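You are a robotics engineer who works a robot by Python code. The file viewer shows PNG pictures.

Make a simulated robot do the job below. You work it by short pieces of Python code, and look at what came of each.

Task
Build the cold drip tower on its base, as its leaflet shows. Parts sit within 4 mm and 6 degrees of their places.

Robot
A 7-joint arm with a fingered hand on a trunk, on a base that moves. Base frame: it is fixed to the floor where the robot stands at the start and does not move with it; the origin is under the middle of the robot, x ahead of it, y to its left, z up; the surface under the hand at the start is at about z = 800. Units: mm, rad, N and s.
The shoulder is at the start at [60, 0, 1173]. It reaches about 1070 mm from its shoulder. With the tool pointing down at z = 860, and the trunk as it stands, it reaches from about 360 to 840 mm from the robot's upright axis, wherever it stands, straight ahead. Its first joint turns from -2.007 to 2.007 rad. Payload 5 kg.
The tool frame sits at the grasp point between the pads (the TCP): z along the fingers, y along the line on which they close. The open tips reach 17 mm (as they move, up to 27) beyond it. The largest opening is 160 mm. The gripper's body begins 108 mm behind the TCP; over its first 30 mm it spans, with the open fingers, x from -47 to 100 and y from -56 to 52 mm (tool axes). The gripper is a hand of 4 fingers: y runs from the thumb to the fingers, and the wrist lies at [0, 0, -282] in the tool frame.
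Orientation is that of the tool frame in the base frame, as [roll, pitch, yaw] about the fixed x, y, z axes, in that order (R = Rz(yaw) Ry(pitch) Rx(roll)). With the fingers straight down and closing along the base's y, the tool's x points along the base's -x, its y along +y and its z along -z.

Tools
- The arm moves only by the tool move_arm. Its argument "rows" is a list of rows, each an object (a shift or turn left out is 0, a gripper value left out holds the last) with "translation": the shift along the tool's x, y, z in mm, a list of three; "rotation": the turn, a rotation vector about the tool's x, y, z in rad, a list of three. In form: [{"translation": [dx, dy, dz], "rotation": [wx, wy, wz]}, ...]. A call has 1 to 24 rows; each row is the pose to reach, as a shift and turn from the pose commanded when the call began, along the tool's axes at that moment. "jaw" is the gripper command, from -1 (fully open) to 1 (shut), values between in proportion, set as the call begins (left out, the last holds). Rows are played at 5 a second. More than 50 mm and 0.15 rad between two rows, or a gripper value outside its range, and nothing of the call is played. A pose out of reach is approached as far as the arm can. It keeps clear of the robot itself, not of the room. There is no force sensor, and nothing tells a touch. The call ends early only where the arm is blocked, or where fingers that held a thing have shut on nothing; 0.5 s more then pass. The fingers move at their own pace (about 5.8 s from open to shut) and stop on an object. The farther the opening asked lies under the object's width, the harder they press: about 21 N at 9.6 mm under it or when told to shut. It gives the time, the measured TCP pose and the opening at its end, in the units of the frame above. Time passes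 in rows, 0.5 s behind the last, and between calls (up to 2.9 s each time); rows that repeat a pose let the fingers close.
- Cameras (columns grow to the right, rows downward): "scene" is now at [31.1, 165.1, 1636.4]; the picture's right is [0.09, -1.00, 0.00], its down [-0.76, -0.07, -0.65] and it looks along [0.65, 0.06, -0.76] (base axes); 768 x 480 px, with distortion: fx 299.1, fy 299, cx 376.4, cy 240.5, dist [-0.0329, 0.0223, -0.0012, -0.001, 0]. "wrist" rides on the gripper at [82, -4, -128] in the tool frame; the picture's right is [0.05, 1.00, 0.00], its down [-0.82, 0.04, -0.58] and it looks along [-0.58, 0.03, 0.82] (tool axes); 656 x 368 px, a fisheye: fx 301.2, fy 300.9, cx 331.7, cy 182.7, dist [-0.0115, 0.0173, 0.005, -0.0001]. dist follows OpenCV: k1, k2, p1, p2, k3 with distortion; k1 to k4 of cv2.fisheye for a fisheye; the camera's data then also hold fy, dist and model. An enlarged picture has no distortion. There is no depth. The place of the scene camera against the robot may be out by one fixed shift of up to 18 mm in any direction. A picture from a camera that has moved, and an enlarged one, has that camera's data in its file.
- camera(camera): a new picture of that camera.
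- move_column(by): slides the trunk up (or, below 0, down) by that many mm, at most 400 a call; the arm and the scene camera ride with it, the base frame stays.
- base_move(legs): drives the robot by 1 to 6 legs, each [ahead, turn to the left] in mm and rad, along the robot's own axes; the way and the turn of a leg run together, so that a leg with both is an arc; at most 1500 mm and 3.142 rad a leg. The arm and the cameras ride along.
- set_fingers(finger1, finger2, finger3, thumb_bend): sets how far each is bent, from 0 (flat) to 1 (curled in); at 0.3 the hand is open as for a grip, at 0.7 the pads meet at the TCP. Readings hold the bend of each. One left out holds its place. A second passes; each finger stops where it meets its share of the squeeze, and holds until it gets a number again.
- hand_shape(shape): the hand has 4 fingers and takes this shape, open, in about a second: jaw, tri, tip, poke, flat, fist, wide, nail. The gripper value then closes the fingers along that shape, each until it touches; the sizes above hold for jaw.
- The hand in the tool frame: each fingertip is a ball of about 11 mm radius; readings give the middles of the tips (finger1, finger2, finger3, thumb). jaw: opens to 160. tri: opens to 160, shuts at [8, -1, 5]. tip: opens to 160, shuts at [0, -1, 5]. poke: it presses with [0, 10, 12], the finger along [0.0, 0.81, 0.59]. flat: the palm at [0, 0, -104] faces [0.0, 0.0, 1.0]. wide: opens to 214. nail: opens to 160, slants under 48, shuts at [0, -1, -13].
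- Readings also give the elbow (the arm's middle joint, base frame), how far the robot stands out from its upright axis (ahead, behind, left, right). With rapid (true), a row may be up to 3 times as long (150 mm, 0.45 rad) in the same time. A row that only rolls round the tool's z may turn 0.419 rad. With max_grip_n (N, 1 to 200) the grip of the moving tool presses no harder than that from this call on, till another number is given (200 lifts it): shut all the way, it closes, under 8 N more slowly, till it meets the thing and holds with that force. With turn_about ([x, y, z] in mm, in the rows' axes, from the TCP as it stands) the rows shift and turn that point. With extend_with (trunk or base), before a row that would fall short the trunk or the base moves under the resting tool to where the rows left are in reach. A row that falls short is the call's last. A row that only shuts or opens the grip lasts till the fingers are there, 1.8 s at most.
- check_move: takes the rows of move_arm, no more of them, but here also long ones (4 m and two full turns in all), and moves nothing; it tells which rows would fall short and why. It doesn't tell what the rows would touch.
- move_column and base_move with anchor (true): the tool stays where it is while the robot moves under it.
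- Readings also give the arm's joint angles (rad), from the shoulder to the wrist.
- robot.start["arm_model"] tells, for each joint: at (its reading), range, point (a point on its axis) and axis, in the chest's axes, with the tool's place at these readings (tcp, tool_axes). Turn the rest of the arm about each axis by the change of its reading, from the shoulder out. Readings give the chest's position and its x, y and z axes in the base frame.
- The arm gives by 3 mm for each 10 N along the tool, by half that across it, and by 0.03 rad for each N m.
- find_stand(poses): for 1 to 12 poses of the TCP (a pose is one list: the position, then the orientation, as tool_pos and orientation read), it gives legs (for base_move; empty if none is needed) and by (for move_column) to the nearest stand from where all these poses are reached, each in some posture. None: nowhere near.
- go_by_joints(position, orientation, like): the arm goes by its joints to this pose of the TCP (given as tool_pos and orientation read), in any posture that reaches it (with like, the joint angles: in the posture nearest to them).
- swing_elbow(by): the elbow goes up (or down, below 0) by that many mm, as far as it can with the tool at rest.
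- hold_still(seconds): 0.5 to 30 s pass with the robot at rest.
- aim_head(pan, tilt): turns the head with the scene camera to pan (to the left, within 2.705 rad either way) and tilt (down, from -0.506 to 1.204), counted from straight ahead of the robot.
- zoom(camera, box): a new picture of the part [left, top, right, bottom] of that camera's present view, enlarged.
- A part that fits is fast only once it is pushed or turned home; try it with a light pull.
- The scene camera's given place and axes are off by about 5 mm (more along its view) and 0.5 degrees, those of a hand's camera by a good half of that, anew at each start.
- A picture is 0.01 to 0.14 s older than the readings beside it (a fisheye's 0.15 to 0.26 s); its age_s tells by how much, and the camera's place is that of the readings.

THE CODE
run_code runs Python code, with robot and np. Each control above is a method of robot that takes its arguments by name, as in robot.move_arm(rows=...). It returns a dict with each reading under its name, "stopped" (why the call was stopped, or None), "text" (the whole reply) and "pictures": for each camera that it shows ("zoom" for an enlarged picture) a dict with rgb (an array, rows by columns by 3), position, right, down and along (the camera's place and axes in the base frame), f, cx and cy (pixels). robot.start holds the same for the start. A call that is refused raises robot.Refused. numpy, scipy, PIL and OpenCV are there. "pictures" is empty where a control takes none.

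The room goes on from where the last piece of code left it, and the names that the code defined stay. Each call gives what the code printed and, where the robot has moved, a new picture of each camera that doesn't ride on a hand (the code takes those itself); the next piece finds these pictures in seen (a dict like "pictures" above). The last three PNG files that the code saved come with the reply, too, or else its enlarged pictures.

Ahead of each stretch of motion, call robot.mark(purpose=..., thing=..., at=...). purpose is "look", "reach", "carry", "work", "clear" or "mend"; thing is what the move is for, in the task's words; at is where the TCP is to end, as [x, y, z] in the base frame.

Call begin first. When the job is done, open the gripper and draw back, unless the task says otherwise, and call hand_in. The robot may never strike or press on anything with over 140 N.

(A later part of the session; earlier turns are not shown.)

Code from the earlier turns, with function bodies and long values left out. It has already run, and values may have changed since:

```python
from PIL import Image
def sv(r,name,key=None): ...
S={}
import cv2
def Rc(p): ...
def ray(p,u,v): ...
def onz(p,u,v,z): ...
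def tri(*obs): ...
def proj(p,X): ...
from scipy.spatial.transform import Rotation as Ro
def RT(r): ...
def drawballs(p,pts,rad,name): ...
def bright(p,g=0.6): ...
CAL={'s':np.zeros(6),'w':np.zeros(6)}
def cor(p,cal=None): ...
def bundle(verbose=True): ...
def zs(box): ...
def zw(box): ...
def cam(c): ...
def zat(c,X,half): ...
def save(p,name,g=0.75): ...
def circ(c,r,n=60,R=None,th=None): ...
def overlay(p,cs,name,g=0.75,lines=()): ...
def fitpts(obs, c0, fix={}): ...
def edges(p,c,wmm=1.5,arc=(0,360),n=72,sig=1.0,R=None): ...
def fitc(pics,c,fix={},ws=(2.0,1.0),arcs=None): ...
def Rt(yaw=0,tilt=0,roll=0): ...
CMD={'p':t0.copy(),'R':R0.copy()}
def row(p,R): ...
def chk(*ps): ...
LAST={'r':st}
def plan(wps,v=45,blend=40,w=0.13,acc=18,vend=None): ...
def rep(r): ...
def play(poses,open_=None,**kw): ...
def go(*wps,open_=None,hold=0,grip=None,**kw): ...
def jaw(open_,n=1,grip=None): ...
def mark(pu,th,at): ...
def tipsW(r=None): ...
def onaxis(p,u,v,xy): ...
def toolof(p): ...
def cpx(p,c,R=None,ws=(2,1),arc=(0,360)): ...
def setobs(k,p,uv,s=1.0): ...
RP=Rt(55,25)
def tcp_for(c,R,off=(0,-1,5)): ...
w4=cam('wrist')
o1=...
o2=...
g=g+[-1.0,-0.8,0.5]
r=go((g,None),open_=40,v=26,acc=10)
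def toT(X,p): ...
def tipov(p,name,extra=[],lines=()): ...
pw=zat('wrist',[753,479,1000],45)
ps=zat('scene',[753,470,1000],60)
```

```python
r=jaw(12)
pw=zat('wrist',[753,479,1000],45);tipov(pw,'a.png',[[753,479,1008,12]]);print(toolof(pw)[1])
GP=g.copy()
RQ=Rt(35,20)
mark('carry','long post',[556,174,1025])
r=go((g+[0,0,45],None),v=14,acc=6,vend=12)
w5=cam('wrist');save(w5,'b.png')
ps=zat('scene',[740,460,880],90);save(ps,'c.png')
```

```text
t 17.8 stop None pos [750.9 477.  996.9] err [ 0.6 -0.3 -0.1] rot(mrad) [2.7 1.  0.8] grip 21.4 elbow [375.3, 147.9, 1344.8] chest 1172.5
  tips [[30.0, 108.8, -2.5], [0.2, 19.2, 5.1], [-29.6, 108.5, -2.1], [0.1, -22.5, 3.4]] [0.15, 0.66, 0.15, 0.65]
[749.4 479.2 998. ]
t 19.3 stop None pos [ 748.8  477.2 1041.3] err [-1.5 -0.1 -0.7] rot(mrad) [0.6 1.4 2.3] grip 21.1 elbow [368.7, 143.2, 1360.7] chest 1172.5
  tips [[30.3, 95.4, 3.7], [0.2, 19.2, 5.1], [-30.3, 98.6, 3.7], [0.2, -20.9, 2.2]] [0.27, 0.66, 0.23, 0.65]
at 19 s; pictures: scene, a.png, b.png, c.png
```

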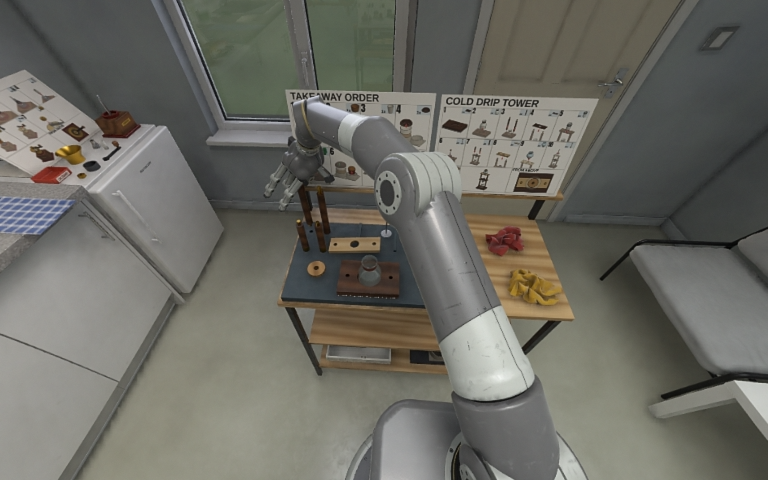

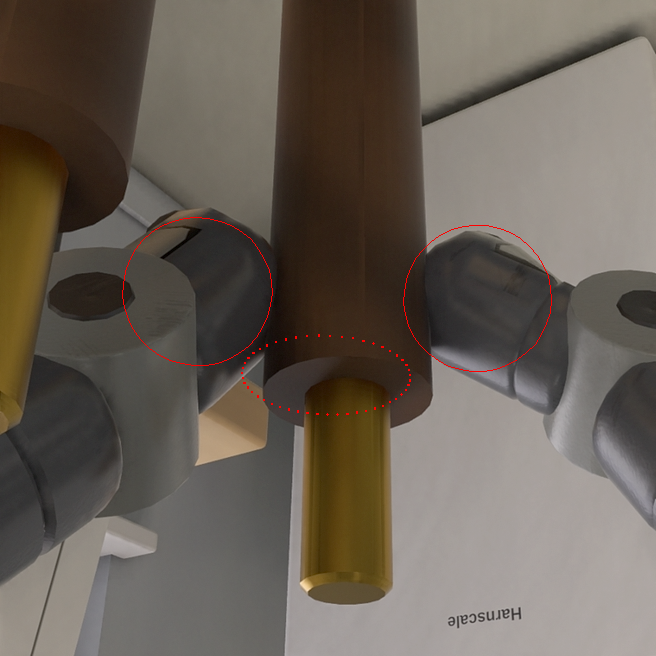

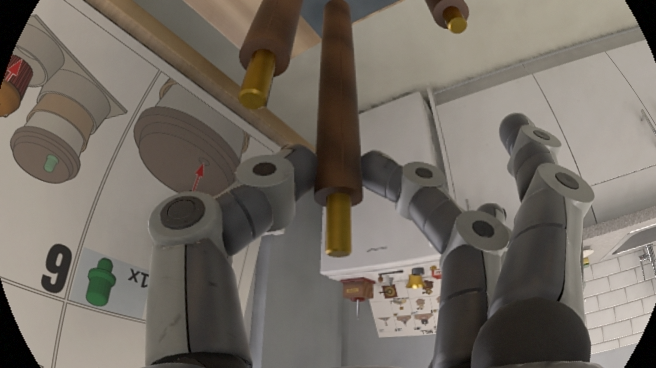

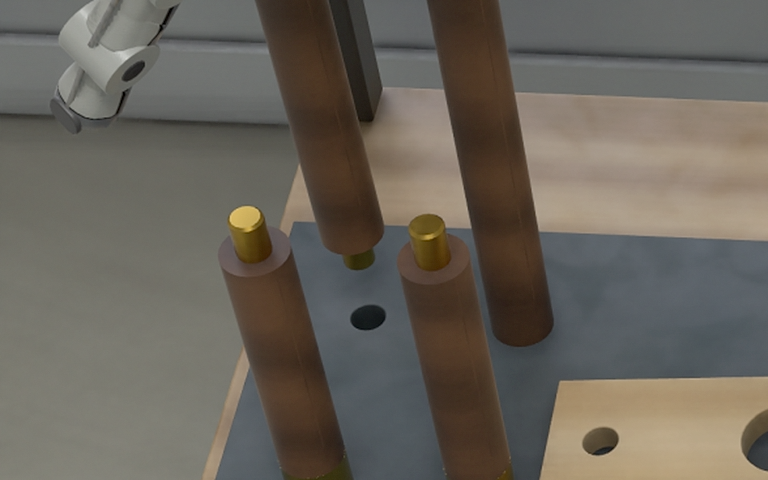

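```python
print('mat hole',onz(cor(ps),368,317,824),'wood end',onaxis(ps,353,239,(752,480)),'pin end',onaxis(ps,359,261,(752,480)))
HR=np.array([555.9,174.3,851.9]);HL=np.array([551.6,310.2,851.9])
off=GP[:2]-np.array([752.3,480.0])
h=np.r_[HR[:2]+off,1053]
r=go(([724,477,1180],None),([600,255,1180],None),(h+[0,0,75],None),(h,None),blend=[25,50,25],v=44,acc=15,vend=9)
pw=zw([290,0,390,20]);ps=zat('scene',HR+[0,0,15],40)
overlay(pw,[[*HR,6.4]],'a.png');overlay(ps,[[*HR,6.4]],'b.png')
ps2=zat('scene',HR+[0,0,120],140);save(ps2,'c.png');print(toolof(pw)[1])
```

```text
mat hole [751.3 478.1 824. ] wood end [753.1 477.4 865.3] pin end [753.2 477.2 853.3]
t 23.1 stop None pos [ 552.7  173.7 1053.2] err [-1.2  2.1  0.2] rot(mrad) [ 4.1 -2.2  0.9] grip 21.1 elbow [175.3, -8.6, 1543.0] chest 1172.6
  tips [[30.3, 95.4, 3.7], [0.2, 19.2, 5.1], [-30.3, 98.6, 3.7], [0.2, -20.9, 2.2]] [0.27, 0.66, 0.24, 0.65]
[ 552.   175.3 1053.9]
at 23 s; pictures: scene, a.png, b.png, c.png
```

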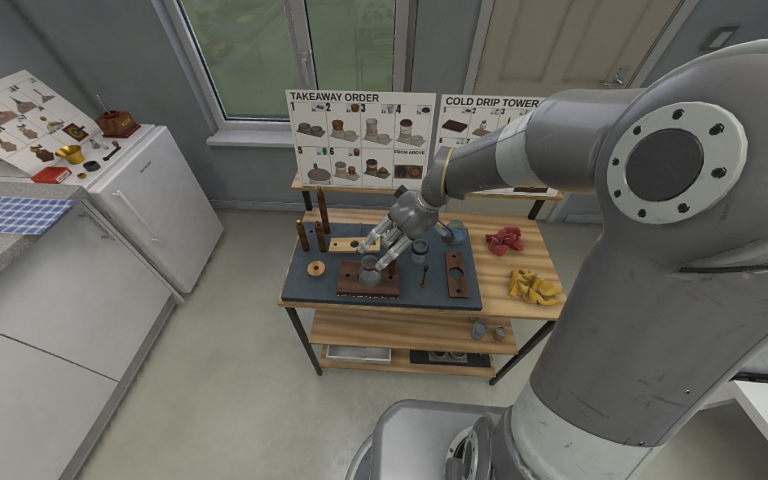

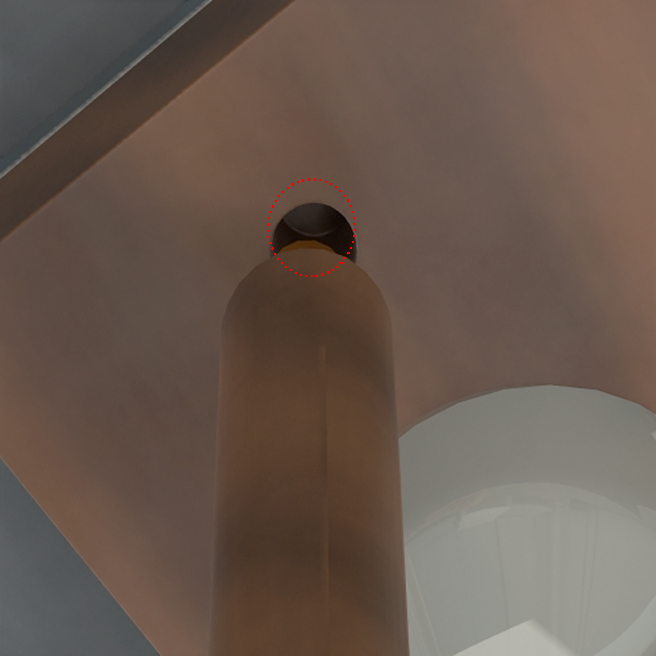

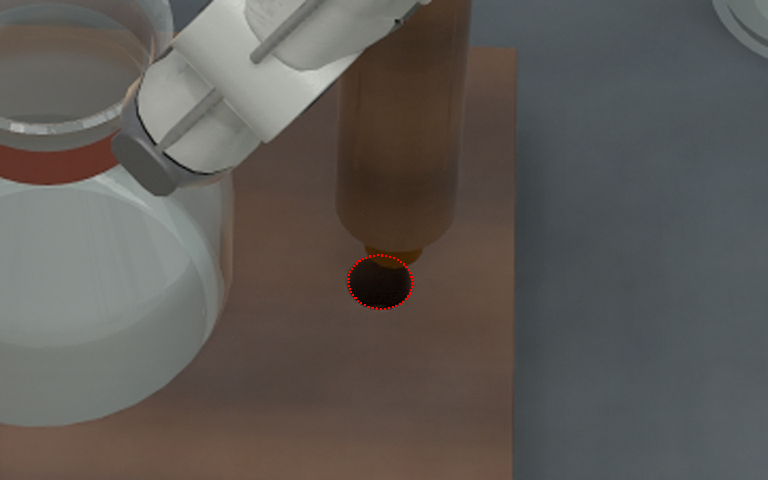

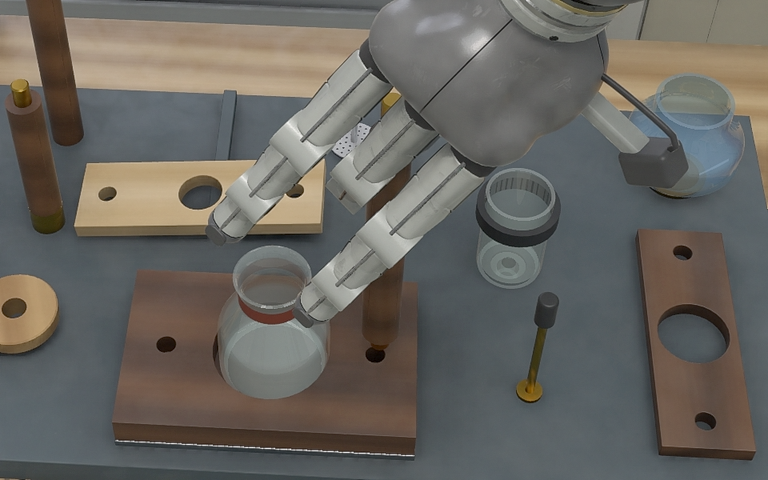

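```python
CAL['n']=np.zeros(6)
def anchor(p,X,Xseen):
    q=cor(p);q['cam']='n';q['position']=q['position']+np.mean(np.atleast_2d(X)-np.atleast_2d(Xseen),0);return q
hw=fitpts([(pw,[(272,243),(283,216),(313,203),(345,218),(356,250)])],[*HR,6.4],{2:HR[2],3:6.4});print(hw)
hs=fitc([ps],[*HR,6.4],fix={2:HR[2],3:6.4},ws=(1,),arcs=[(60,270)]);print(hs)
aw=anchor(pw,HR,hw[0][:3]);as_=anchor(ps,HR,hs[0][:3])
wood=fitpts([(aw,[(223,325),(240,282),(275,254),(308,248),(340,254),(375,283),(392,325)]),(as_,[(335,205),(345,230),(365,246),(395,252),(425,246),(447,230),(457,205)])],[556,174,878,12],{3:12});print(wood)
c,e=fitc([aw,as_],wood[0],fix={3:12},ws=(0.8,),arcs=[(165,305),(110,250)]);print(c,e,c[:3]-HR)
pin=fitpts([(aw,[(280,248),(308,240),(334,247)]),(as_,[(365,248),(375,263),(393,268),(412,263),(422,250)])],[556,174,865,5.5]);print(pin)
print('top',onaxis(ps2,392,98,c[:2]))
overlay(aw,[c,[*HR,6.4]],'a.png');overlay(as_,[c],'b.png',g=0.5)
```

```text
(array([557.2, 177. , 851.9,   6.4]), 0.03)
(array([555.9, 174.6, 851.9,   6.4]), 0.03)
(array([555. , 172.1, 881.5,  12. ]), 0.11)
[555.  172.  881.9  12. ] 0.08 [-0.9 -2.3 30. ]
(array([556. , 171.9, 865.5,   5.8]), 0.11)
top [ 555.   174.7 1092. ]
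at 23 s; pictures: a.png, b.png
```

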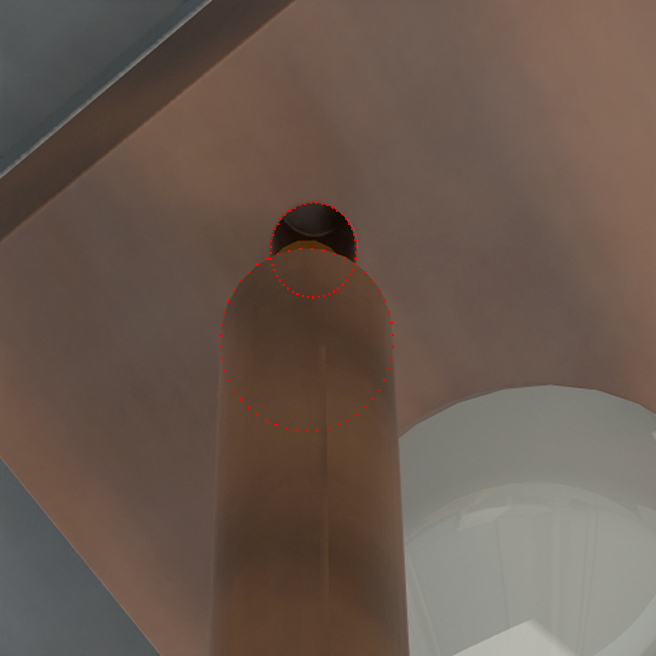

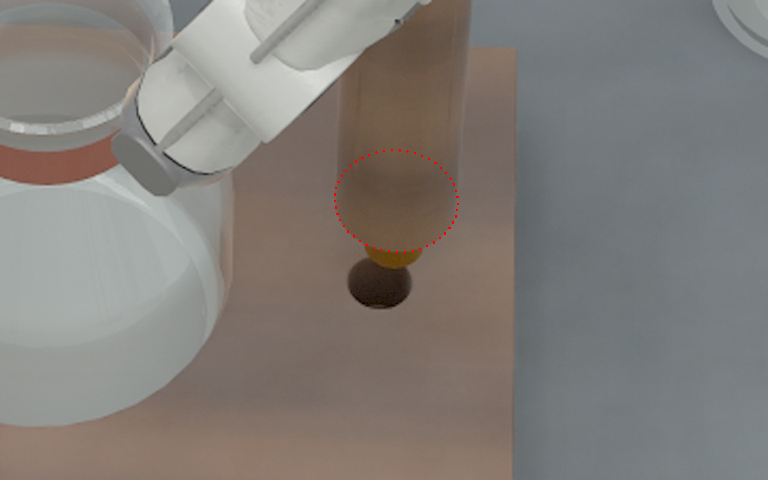

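```python
def rotb(v): return Ro.from_rotvec(v).as_matrix()
R1=rotb([2.4/186,0,0])@CMD['R'];h1=CMD['p']+[0.6,0,0]
r=go((h1+[0,0,-7],R1),(h1+[0,0,-19],None),v=5,acc=5,blend=2)
def footmeas(H,z0,azw=55,box=[290,0,390,20],rad=12,sh=None):
    global pw,ps,aw,as_
    pw=zw(box);ps=zat('scene',H+[0,0,15],40)
    aw=anchor(pw,H,H+sh);as_=ps
    c,e=fitc([aw,as_],[H[0],H[1],z0,rad],fix={3:rad},ws=(2.5,1.5,0.8),arcs=[(azw+110,azw+250),(110,250)]);print('foot',c,e,c[:3]-H)
    overlay(aw,[c,[*H,6.4]],'a.png');overlay(as_,[c],'b.png',g=0.5);return c
c=footmeas(HR,863,sh=hw[0][:3]-HR)
```

```text
t 24.3 stop None pos [ 556.1  172.2 1038.6] err [1.6 0.6 4.6] rot(mrad) [-0.7 -4.6  1.2] grip 21.9 elbow [189.9, -14.8, 1538.5] chest 1173.3
  tips [[30.3, 95.4, 3.7], [0.2, 19.2, 5.1], [-30.3, 98.6, 3.7], [0.2, -20.9, 2.2]] [0.27, 0.66, 0.24, 0.65]
foot [558.9 177.8 855.   12. ] 0.2 [3.  3.5 3.1]
at 24 s; pictures: scene, a.png, b.png
```

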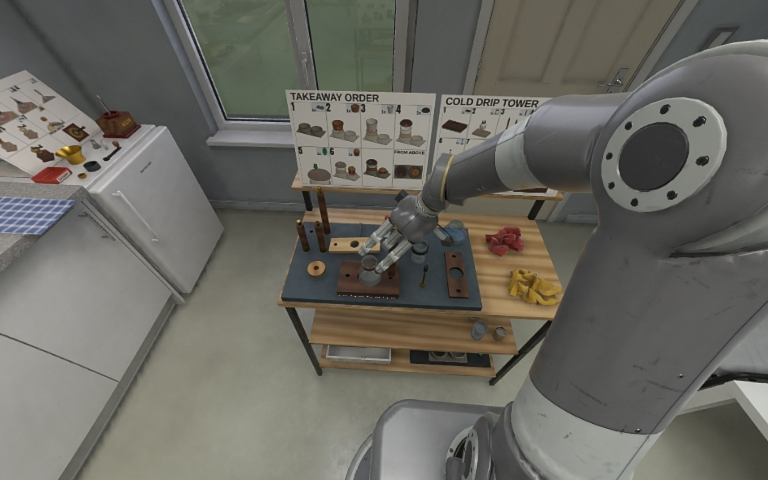

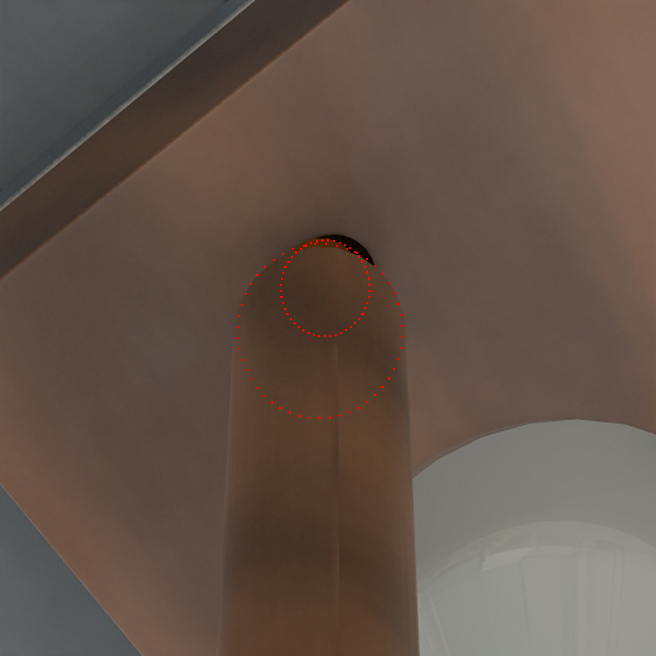

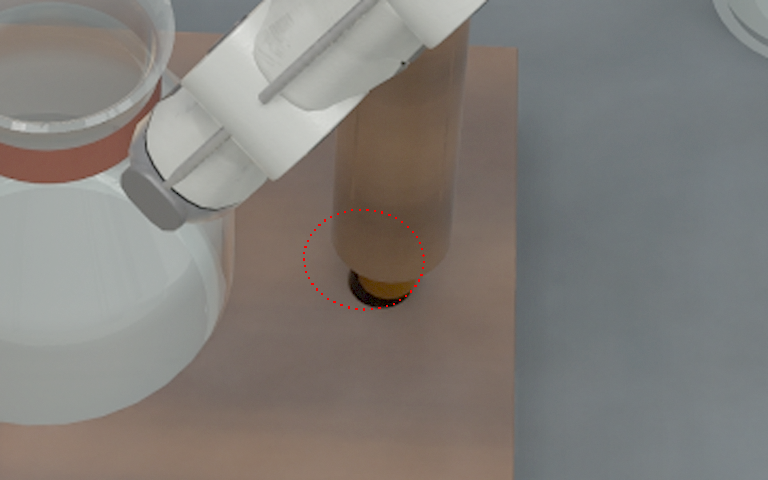

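```python
hw=fitpts([(pw,[(316,238),(335,234),(355,240),(368,253),(374,265)])],[*HR,6.4],{2:HR[2],3:6.4});print(hw)
aw=anchor(pw,HR,hw[0][:3]);as_=anchor(ps,HR,hs[0][:3])
wood=fitpts([(aw,[(238,320),(255,280),(290,252),(322,246),(355,253),(390,283),(406,325)]),(as_,[(331,235),(341,260),(360,276),(390,282),(420,276),(441,260),(451,235)])],[556,174,868,12],{3:12});print(wood)
c,e=fitc([aw,as_],wood[0],fix={3:12},ws=(0.8,),arcs=[(165,305),(110,250)]);print(c,e,c[:3]-HR)
pin=fitpts([(aw,[(303,244),(322,238),(342,243)]),(as_,[(358,280),(368,294),(387,299),(405,294),(415,282)])],[556,174,853,5.8],{3:5.8});print(pin)
overlay(aw,[c,[*HR,6.4]],'a.png');overlay(as_,[c,pin[0]],'b.png',g=0.5)
```

```text
(array([556. , 176.8, 851.9,   6.4]), 0.02)
(array([556.7, 172.7, 868.7,  12. ]), 0.07)
[556.9 172.7 868.5  12. ] 0.05 [ 1.  -1.6 16.6]
(array([556.6, 172.9, 853.4,   5.8]), 0.01)
at 24 s; pictures: a.png, b.png
```

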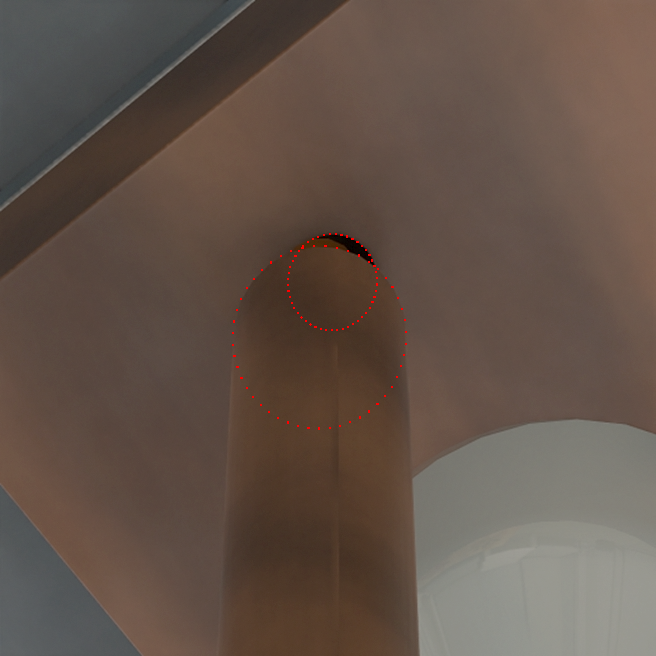

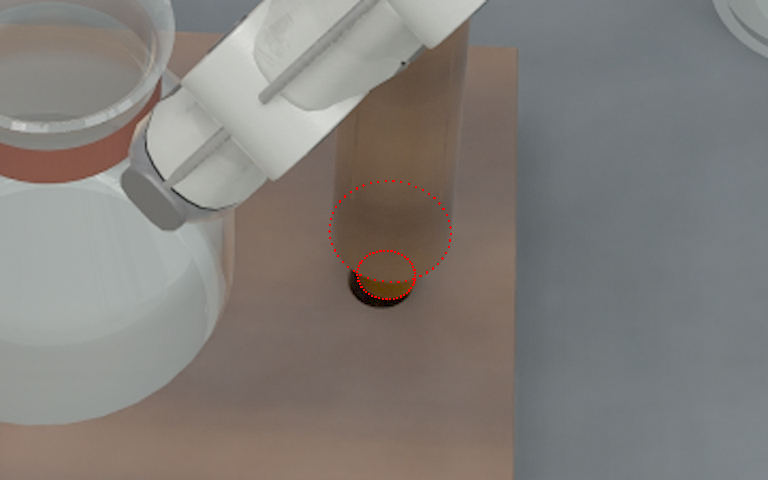

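```python
mark('mend','long post',[553.6,173.1,1040.5])
r=go((CMD['p']+[0,0,4.5],None),(CMD['p']+[-0.9,1.5,6.5],None),v=5,acc=5,blend=2)
pw=zw([290,0,390,20]);ps=zat('scene',HR+[0,0,15],40)
save(pw,'a.png');save(ps,'b.png',0.5)
def meas2(H,hw0,c0,azw=55,rad=12,harc=50):
    global aw,as_
    hw_,e1=fitc([pw],hw0,fix={2:H[2],3:6.4},ws=(2,1,0.6),arcs=[(azw+180-harc,azw+180+harc)])
    aw=anchor(pw,H,hw_[:3]);as_=anchor(ps,H,HS[:3])
    c,e=fitc([aw,as_],[*c0,rad],fix={3:rad},ws=(1.5,1,0.6),arcs=[(azw+100,azw+260),(95,265)]);print('hole w',hw_,e1,'foot',c,e,'offset',c[:3]-H)
    overlay(aw,[c,[*H,6.4]],'a.png');overlay(as_,[c],'b.png',g=0.5);return c,hw_
HS=hs[0]
c,hw_=meas2(HR,hw[0],[556,174,869.5])
```

```text
t 25.3 stop None pos [ 552.8  173.6 1040.4] err [-0.8  0.5 -0.1] rot(mrad) [-1.6  2.7  1.8] grip 21.8 elbow [187.1, -10.1, 1538.4] chest 1173.1
  tips [[30.3, 95.4, 3.7], [0.2, 19.2, 5.1], [-30.3, 98.6, 3.7], [0.2, -20.9, 2.2]] [0.27, 0.66, 0.24, 0.65]
hole w [555.6 177.3 851.9   6.4] 0.07 foot [557.2 172.8 868.3  12. ] 0.14 offset [ 1.3 -1.5 16.4]
at 25 s; pictures: scene, a.png, b.png
```

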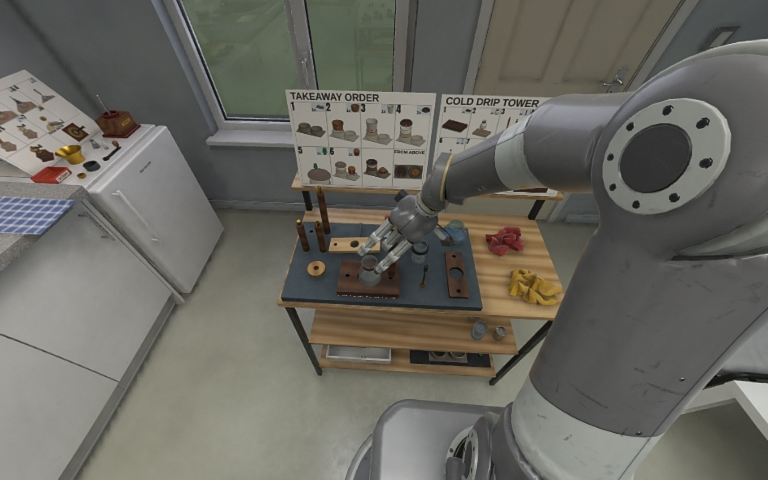

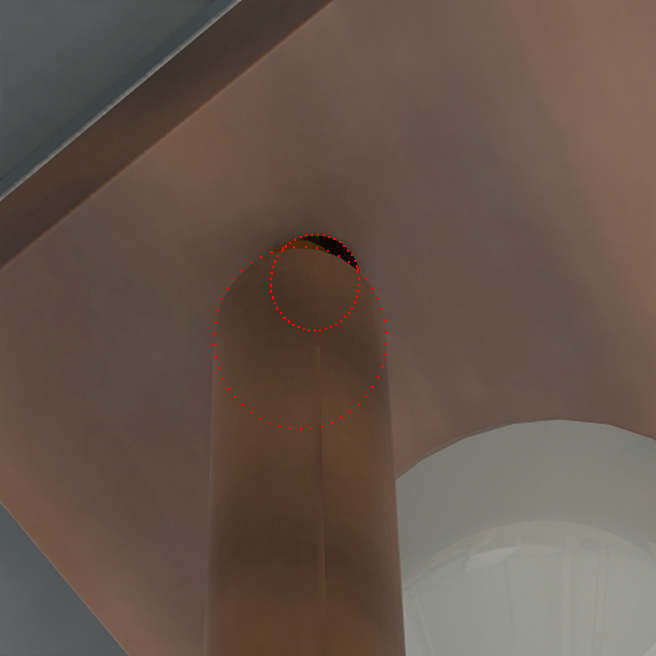

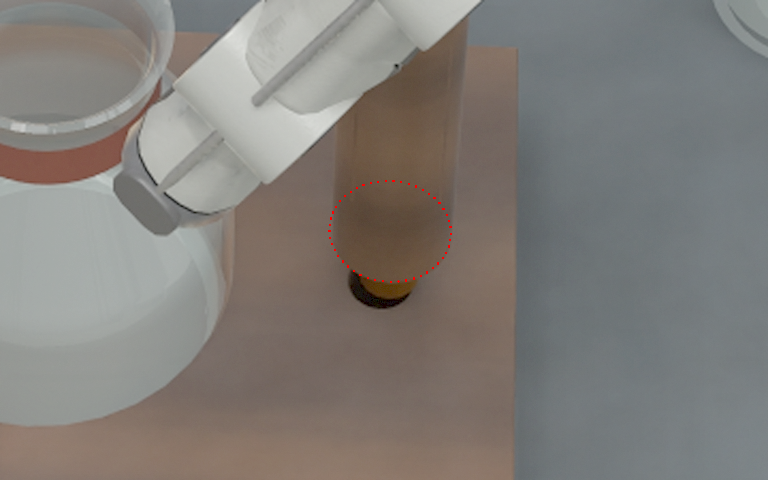

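```python
r=go((CMD['p']+[-0.6,0.7,2.5],None),v=5,acc=5)
pw=zw([290,0,390,20]);ps=zat('scene',HR+[0,0,15],40)
c,hw_=meas2(HR,hw_,[556.3,174,870.5])
```

```text
t 26.0 stop None pos [ 553.6  174.6 1042.6] err [ 0.6  0.8 -0.4] rot(mrad) [-2.7  1.2  0.9] grip 21.8 elbow [187.0, -9.4, 1540.6] chest 1173.3
  tips [[30.3, 95.4, 3.7], [0.2, 19.2, 5.1], [-29.4, 96.7, 4.7], [0.2, -20.9, 2.2]] [0.27, 0.66, 0.25, 0.65]
hole w [555.1 177.8 851.9   6.4] 0.02 foot [557.  173.7 870.4  12. ] 0.07 offset [ 1.1 -0.6 18.5]
at 26 s; pictures: scene, a.png, b.png
```

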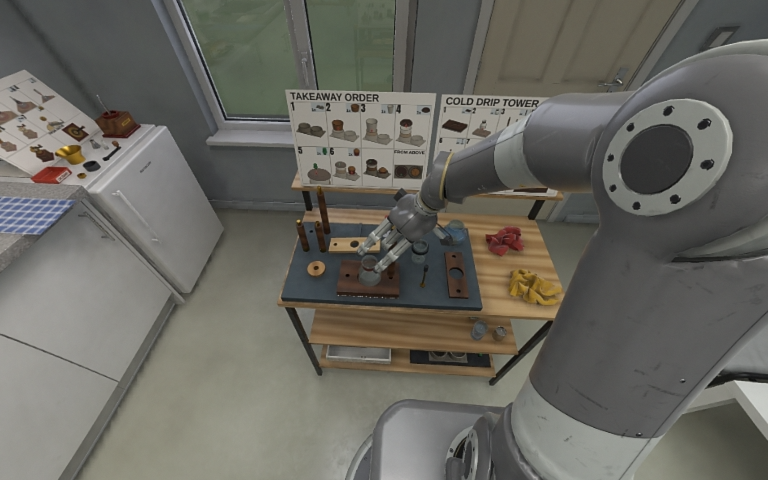

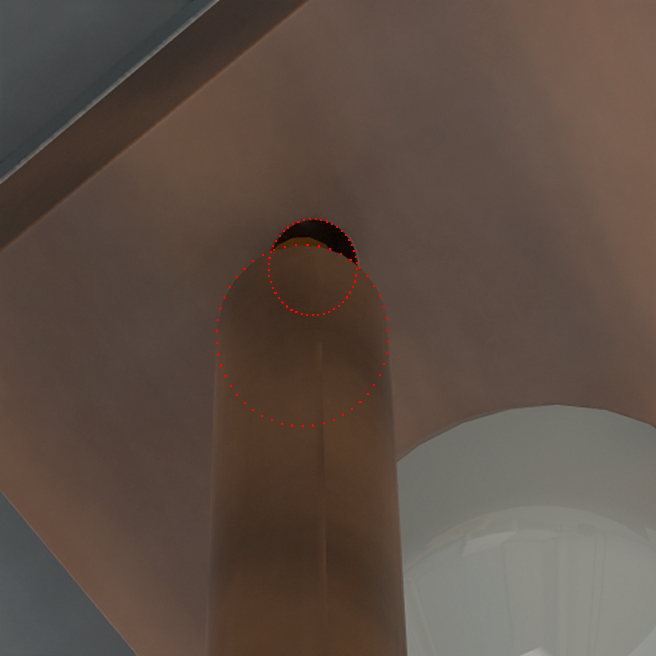

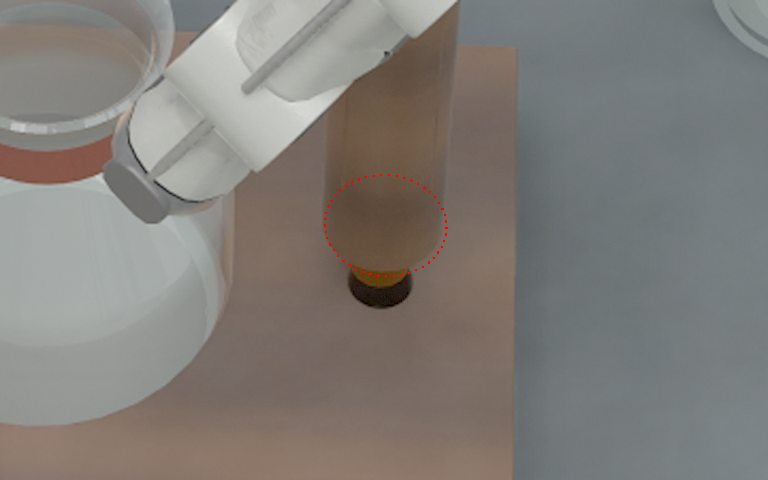

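```python
def crop(p,X,half=110,k=3):
    q=cor(p);u,v=proj(q,X)[0];H,Wd=p['rgb'].shape[:2]
    l=int(np.clip(u-half,0,Wd-2*half));t=int(np.clip(v-half,0,H-2*half))
    im=p['rgb'][t:t+2*half,l:l+2*half].astype(np.float32)
    lo,hi=np.percentile(im,0.3),np.percentile(im,97);im=np.clip((im-lo)/(hi-lo),0,1)*255
    o=dict(p);o['rgb']=np.clip(cv2.resize(im,None,fx=k,fy=k,interpolation=cv2.INTER_CUBIC),0,255).astype(np.uint8)
    o['f']=p['f']*k;o['cx']=(p['cx']-l+.5)*k-.5;o['cy']=(p['cy']-t+.5)*k-.5;return o
pw=zw([290,0,390,20]);ps=zat('scene',HR+[0,0,15],40)
c,hw_=meas2(HR,hw_,[557.3,174.2,870.5])
overlay(crop(aw,c[:3],130,2.5),[c,[*HR,6.4]],'a.png',1);overlay(crop(as_,c[:3]),[c,[*HR,6.4]],'b.png',1)
```

```text
hole w [555.1 177.8 851.9   6.4] 0.01 foot [557.  173.7 870.5  12. ] 0.05 offset [ 1.1 -0.6 18.6]
at 26 s; pictures: a.png, b.png
```

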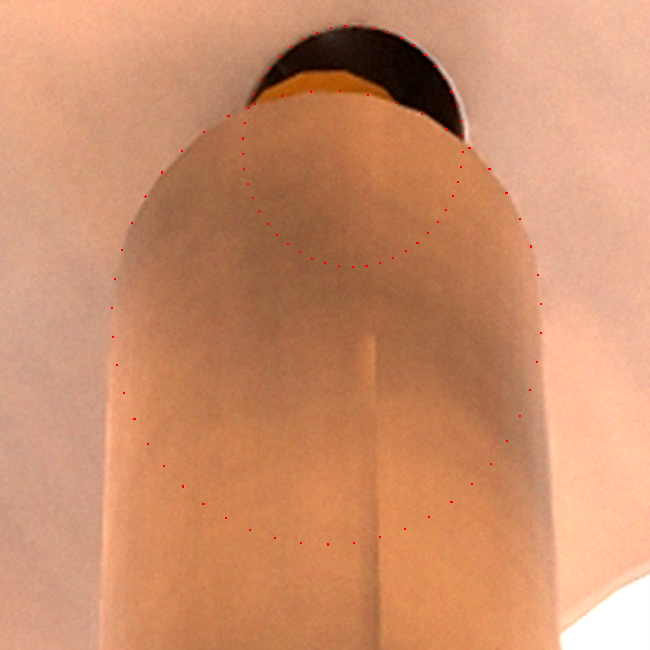

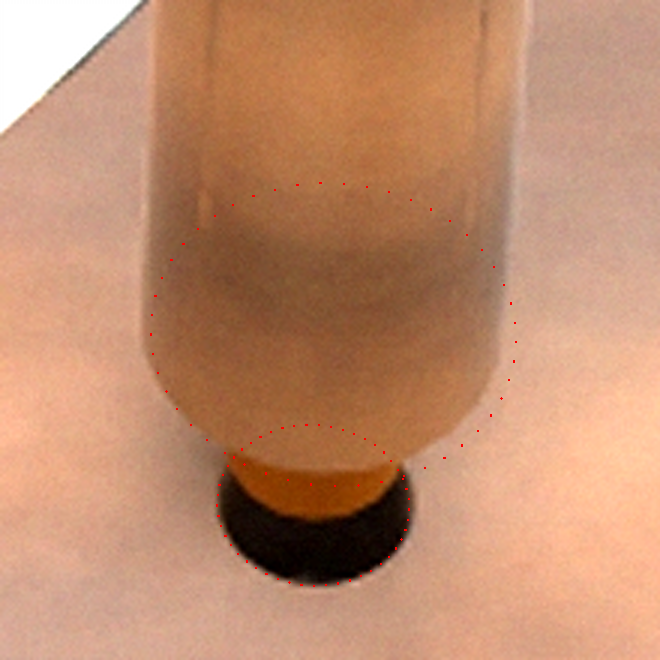

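```python
rep(robot.hold_still(seconds=0.5))
pw=zw([290,0,390,20]);ps=zat('scene',HR+[0,0,15],40)
c,hw_=meas2(HR,hw_,[557.6,174.4,870.5])
overlay(crop(aw,c[:3],130,2.5),[c,[*HR,6.4]],'a.png',1);overlay(crop(as_,c[:3]),[c,[*HR,6.4]],'b.png',1)
```

```text
t 26.5 stop None pos [ 553.6  173.5 1042. ] err [ 0.6 -0.3 -1. ] rot(mrad) [-2.7  1.2  0.9] grip 21.8 elbow [187.6, -9.2, 1543.3] chest 1173.3
  tips [[30.3, 95.4, 3.7], [0.2, 19.2, 5.1], [-30.0, 95.6, 4.4], [0.2, -20.9, 2.2]] [0.27, 0.66, 0.27, 0.65]
hole w [555.5 177.6 851.9   6.4] 0.0 foot [557.5 173.6 871.1  12. ] 0.04 offset [ 1.6 -0.7 19.2]
at 26 s; pictures: scene, a.png, b.png
```

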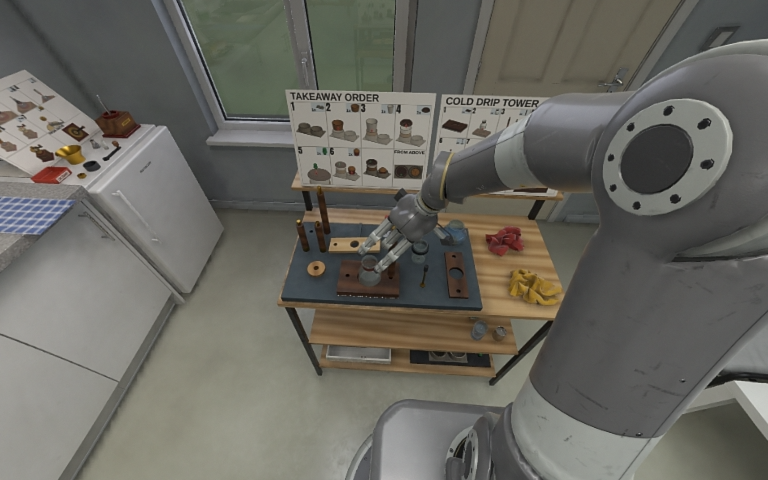

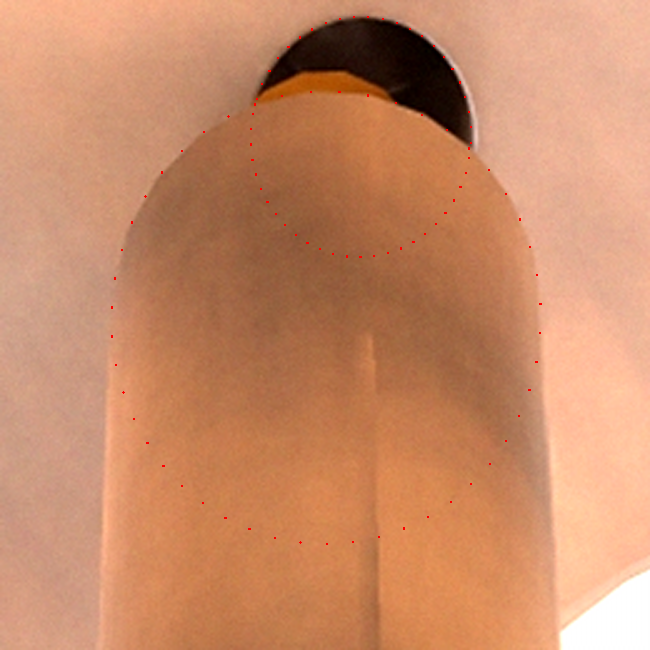

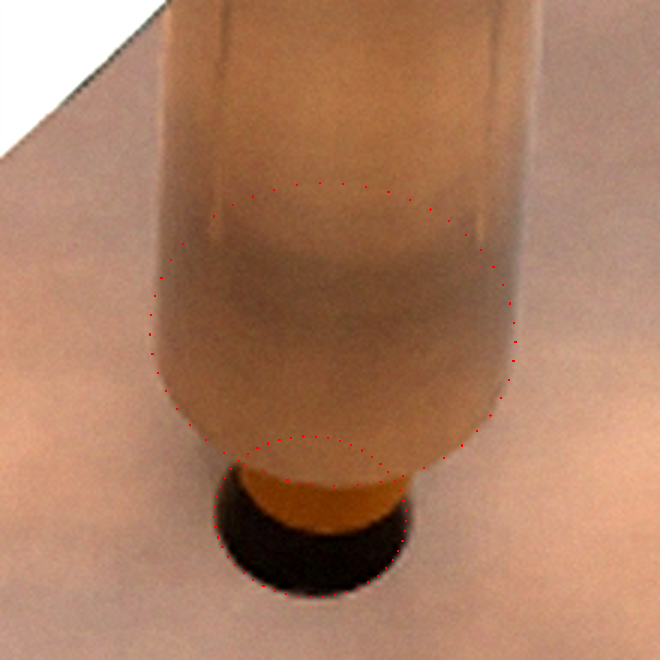

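```python
h2=CMD['p']+[-1.7,0.8,0]
mark('carry','long post',h2+[0,0,-20])
R1=CMD['R']
r=play([(h2+[0,0,-0.5],R1),(h2+[0,0,-1.5],R1),(h2+[0,0,-3.5],R1),(h2+[0,0,-6],R1),(h2+[0,0,-8],R1),(h2+[0,0,-8.3],R1)])
ps=zat('scene',HR+[0,0,15],40);as_=anchor(ps,HR,HS[:3])
overlay(crop(as_,HR+[0,0,10]),[[*(HR+[0,0,19.2-8.3]),12]],'b.png',1)
```

```text
t 27.8 stop None pos [ 550.7  174.5 1032. ] err [-0.6 -0.1 -2.7] rot(mrad) [-2.7  1.2  0.9] grip 21.8 elbow [189.4, -13.0, 1538.2] chest 1173.3
  tips [[30.3, 95.4, 3.7], [0.2, 19.2, 5.1], [-30.0, 95.6, 4.4], [0.2, -20.9, 2.2]] [0.27, 0.66, 0.27, 0.65]
at 28 s; pictures: scene, b.png
```

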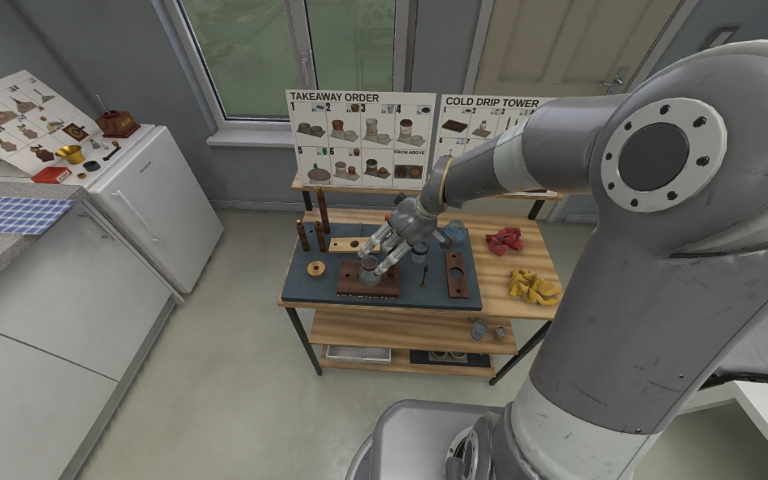

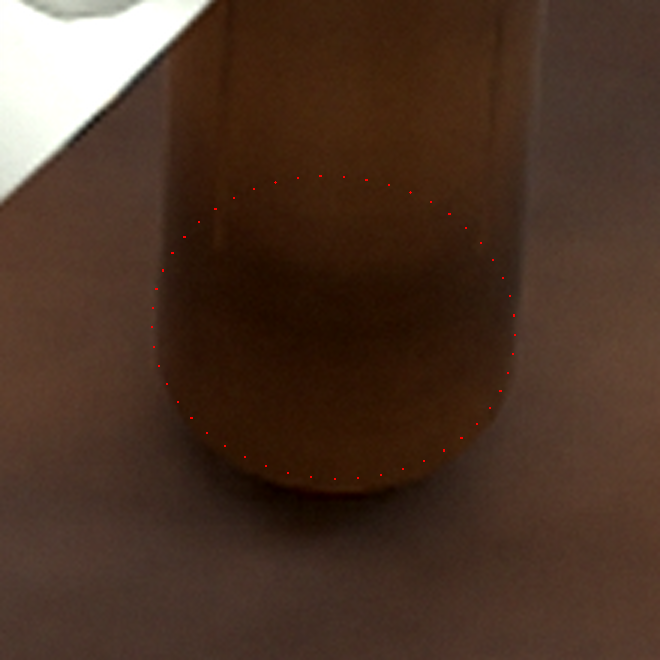

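```python
h3=h2+[0.6,-0.6,-24]
mark('work','long post',h3)
r=go((h3,None),v=5,acc=5,hold=1)
ps=zat('scene',HR+[0,0,15],40);as_=anchor(ps,HR,HS[:3])
overlay(crop(as_,HR+[0,0,3]),[[*(HR),12]],'b.png',1)
pw=zw([290,0,390,20]);save(pw,'a.png');pwA=pw;psA=ps
```

```text
t 29.0 stop None pos [ 552.2  174.5 1022.5] err [0.3 0.5 3.5] rot(mrad) [-2.3 -3.5  3.2] grip 21.9 elbow [196.6, -15.5, 1534.7] chest 1173.5
  tips [[30.3, 95.4, 3.7], [0.2, 19.2, 5.1], [-30.0, 95.6, 4.4], [0.2, -20.9, 2.2]] [0.27, 0.66, 0.27, 0.65]
at 29 s; pictures: scene, b.png, a.png
```

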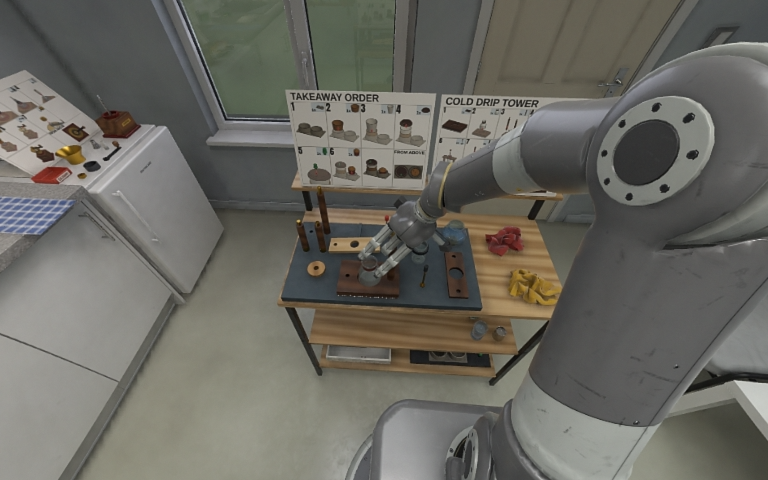

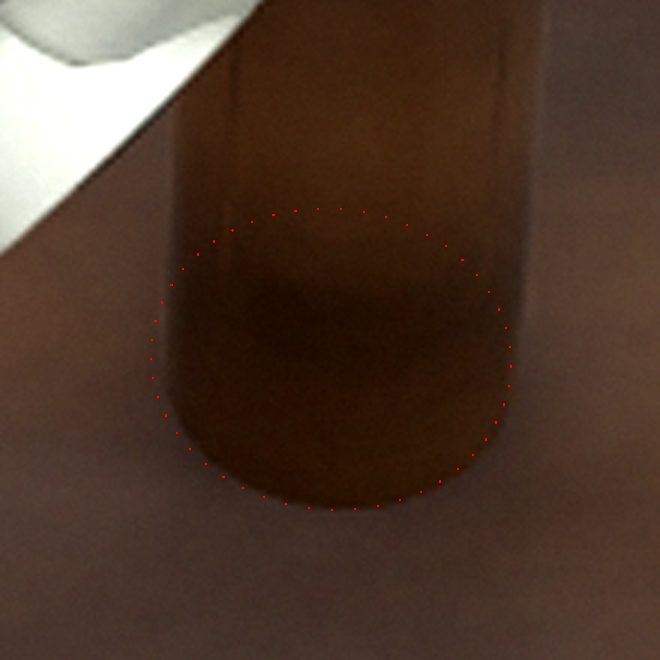

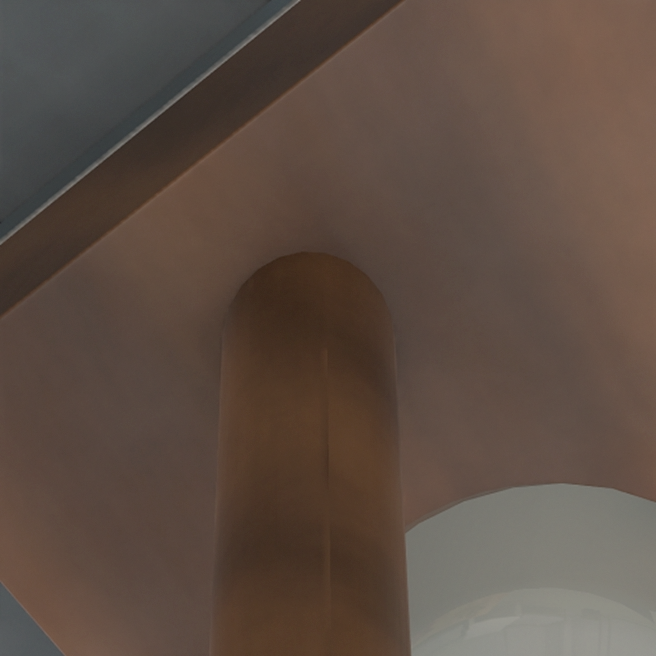

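```python
r=go((h3+[0,0,7.2],None),v=5,acc=5,hold=1)
ps=zat('scene',HR+[0,0,15],40);as_=anchor(ps,HR,HS[:3])
overlay(crop(as_,HR+[0,0,3]),[[*(HR),12]],'b.png',1)
pw=zw([290,0,390,20]);save(pw,'a.png')
```

```text
t 29.8 stop None pos [ 551.9  174.4 1026.8] err [0.  0.4 0.6] rot(mrad) [-2.4 -0.1  1.5] grip 22.0 elbow [194.3, -11.7, 1537.4] chest 1173.2
  tips [[30.3, 95.4, 3.7], [0.2, 19.2, 5.1], [-30.0, 95.6, 4.4], [0.2, -20.9, 2.2]] [0.27, 0.66, 0.27, 0.65]
at 30 s; pictures: scene, b.png, a.png
```

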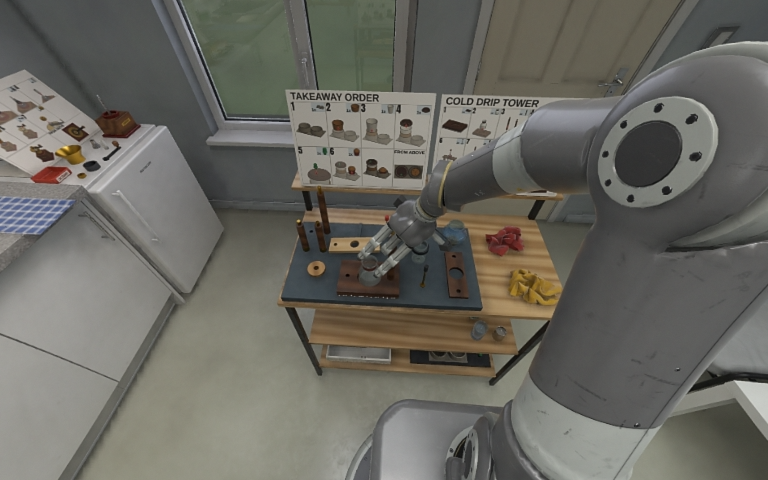

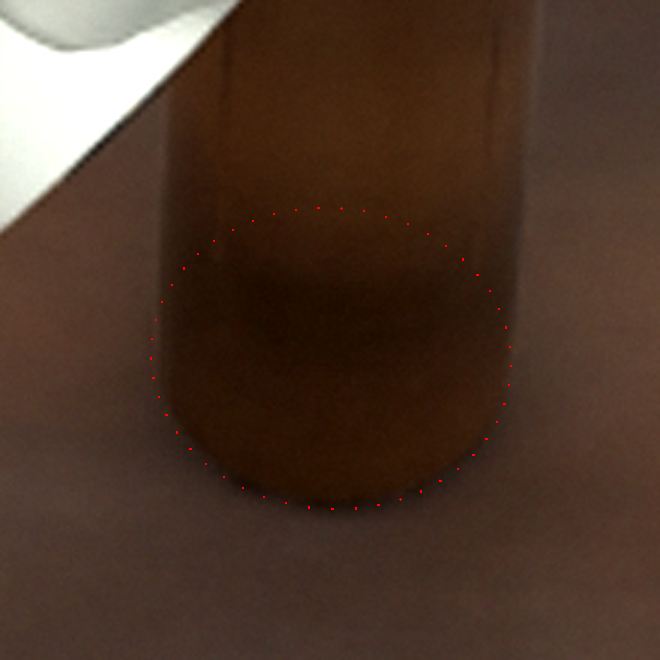

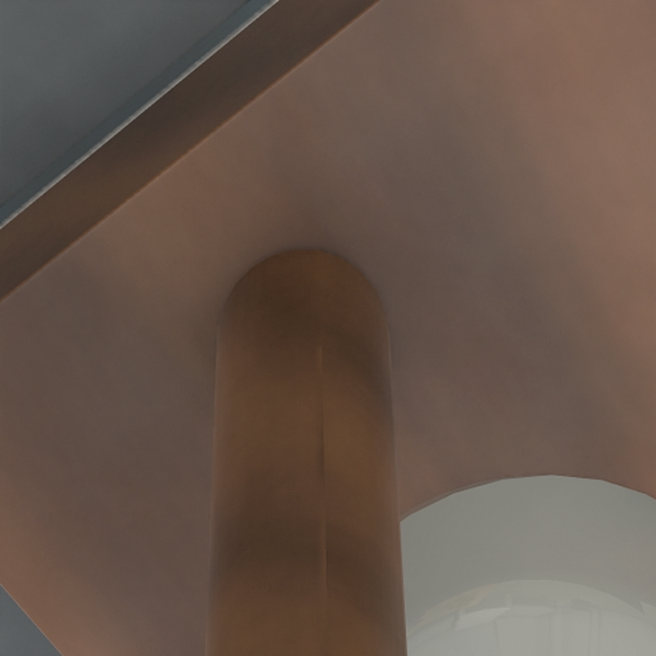

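```python
r=go((h3+[0,0,-4.5],None),v=5,acc=5,hold=1)
ps=zat('scene',HR+[0,0,15],40);as_=anchor(ps,HR,HS[:3])
i1=overlay(crop(as_,HR+[0,0,3],80,3),[[*(HR),12]],None,1)
pw1=zw([290,0,390,20])
r=go((h3+[0,0,7],None),v=6,acc=6,hold=1)
ps=zat('scene',HR+[0,0,15],40);as_=anchor(ps,HR,HS[:3])
i2=overlay(crop(as_,HR+[0,0,3],80,3),[[*(HR),12]],None,1)
pw2=zw([290,0,390,20])
Image.fromarray(np.hstack([i1,i2])).save('a.png');Image.fromarray(np.hstack([bright(pw1)['rgb'],bright(pw2)['rgb']])).save('b.png')
```

```text
t 30.7 stop None pos [ 552.5  172.8 1022.1] err [ 0.6 -1.2  7.6] rot(mrad) [ 3.1 -6.2  1.6] grip 22.6 elbow [200.3, -13.4, 1534.4] chest 1173.0
  tips [[30.3, 95.4, 3.7], [0.2, 19.2, 5.1], [-30.0, 95.6, 4.4], [0.2, -20.9, 2.2]] [0.27, 0.66, 0.27, 0.65]
t 31.7 stop None pos [ 551.7  173.4 1024.7] err [-0.2 -0.6 -1.3] rot(mrad) [-3.7 -0.3  1. ] grip 22.2 elbow [194.0, -14.7, 1535.5] chest 1173.6
  tips [[30.3, 95.4, 3.7], [0.2, 19.2, 5.1], [-30.0, 95.6, 4.4], [0.2, -20.9, 2.2]] [0.27, 0.66, 0.27, 0.65]
at 32 s; pictures: scene, a.png, b.png
```

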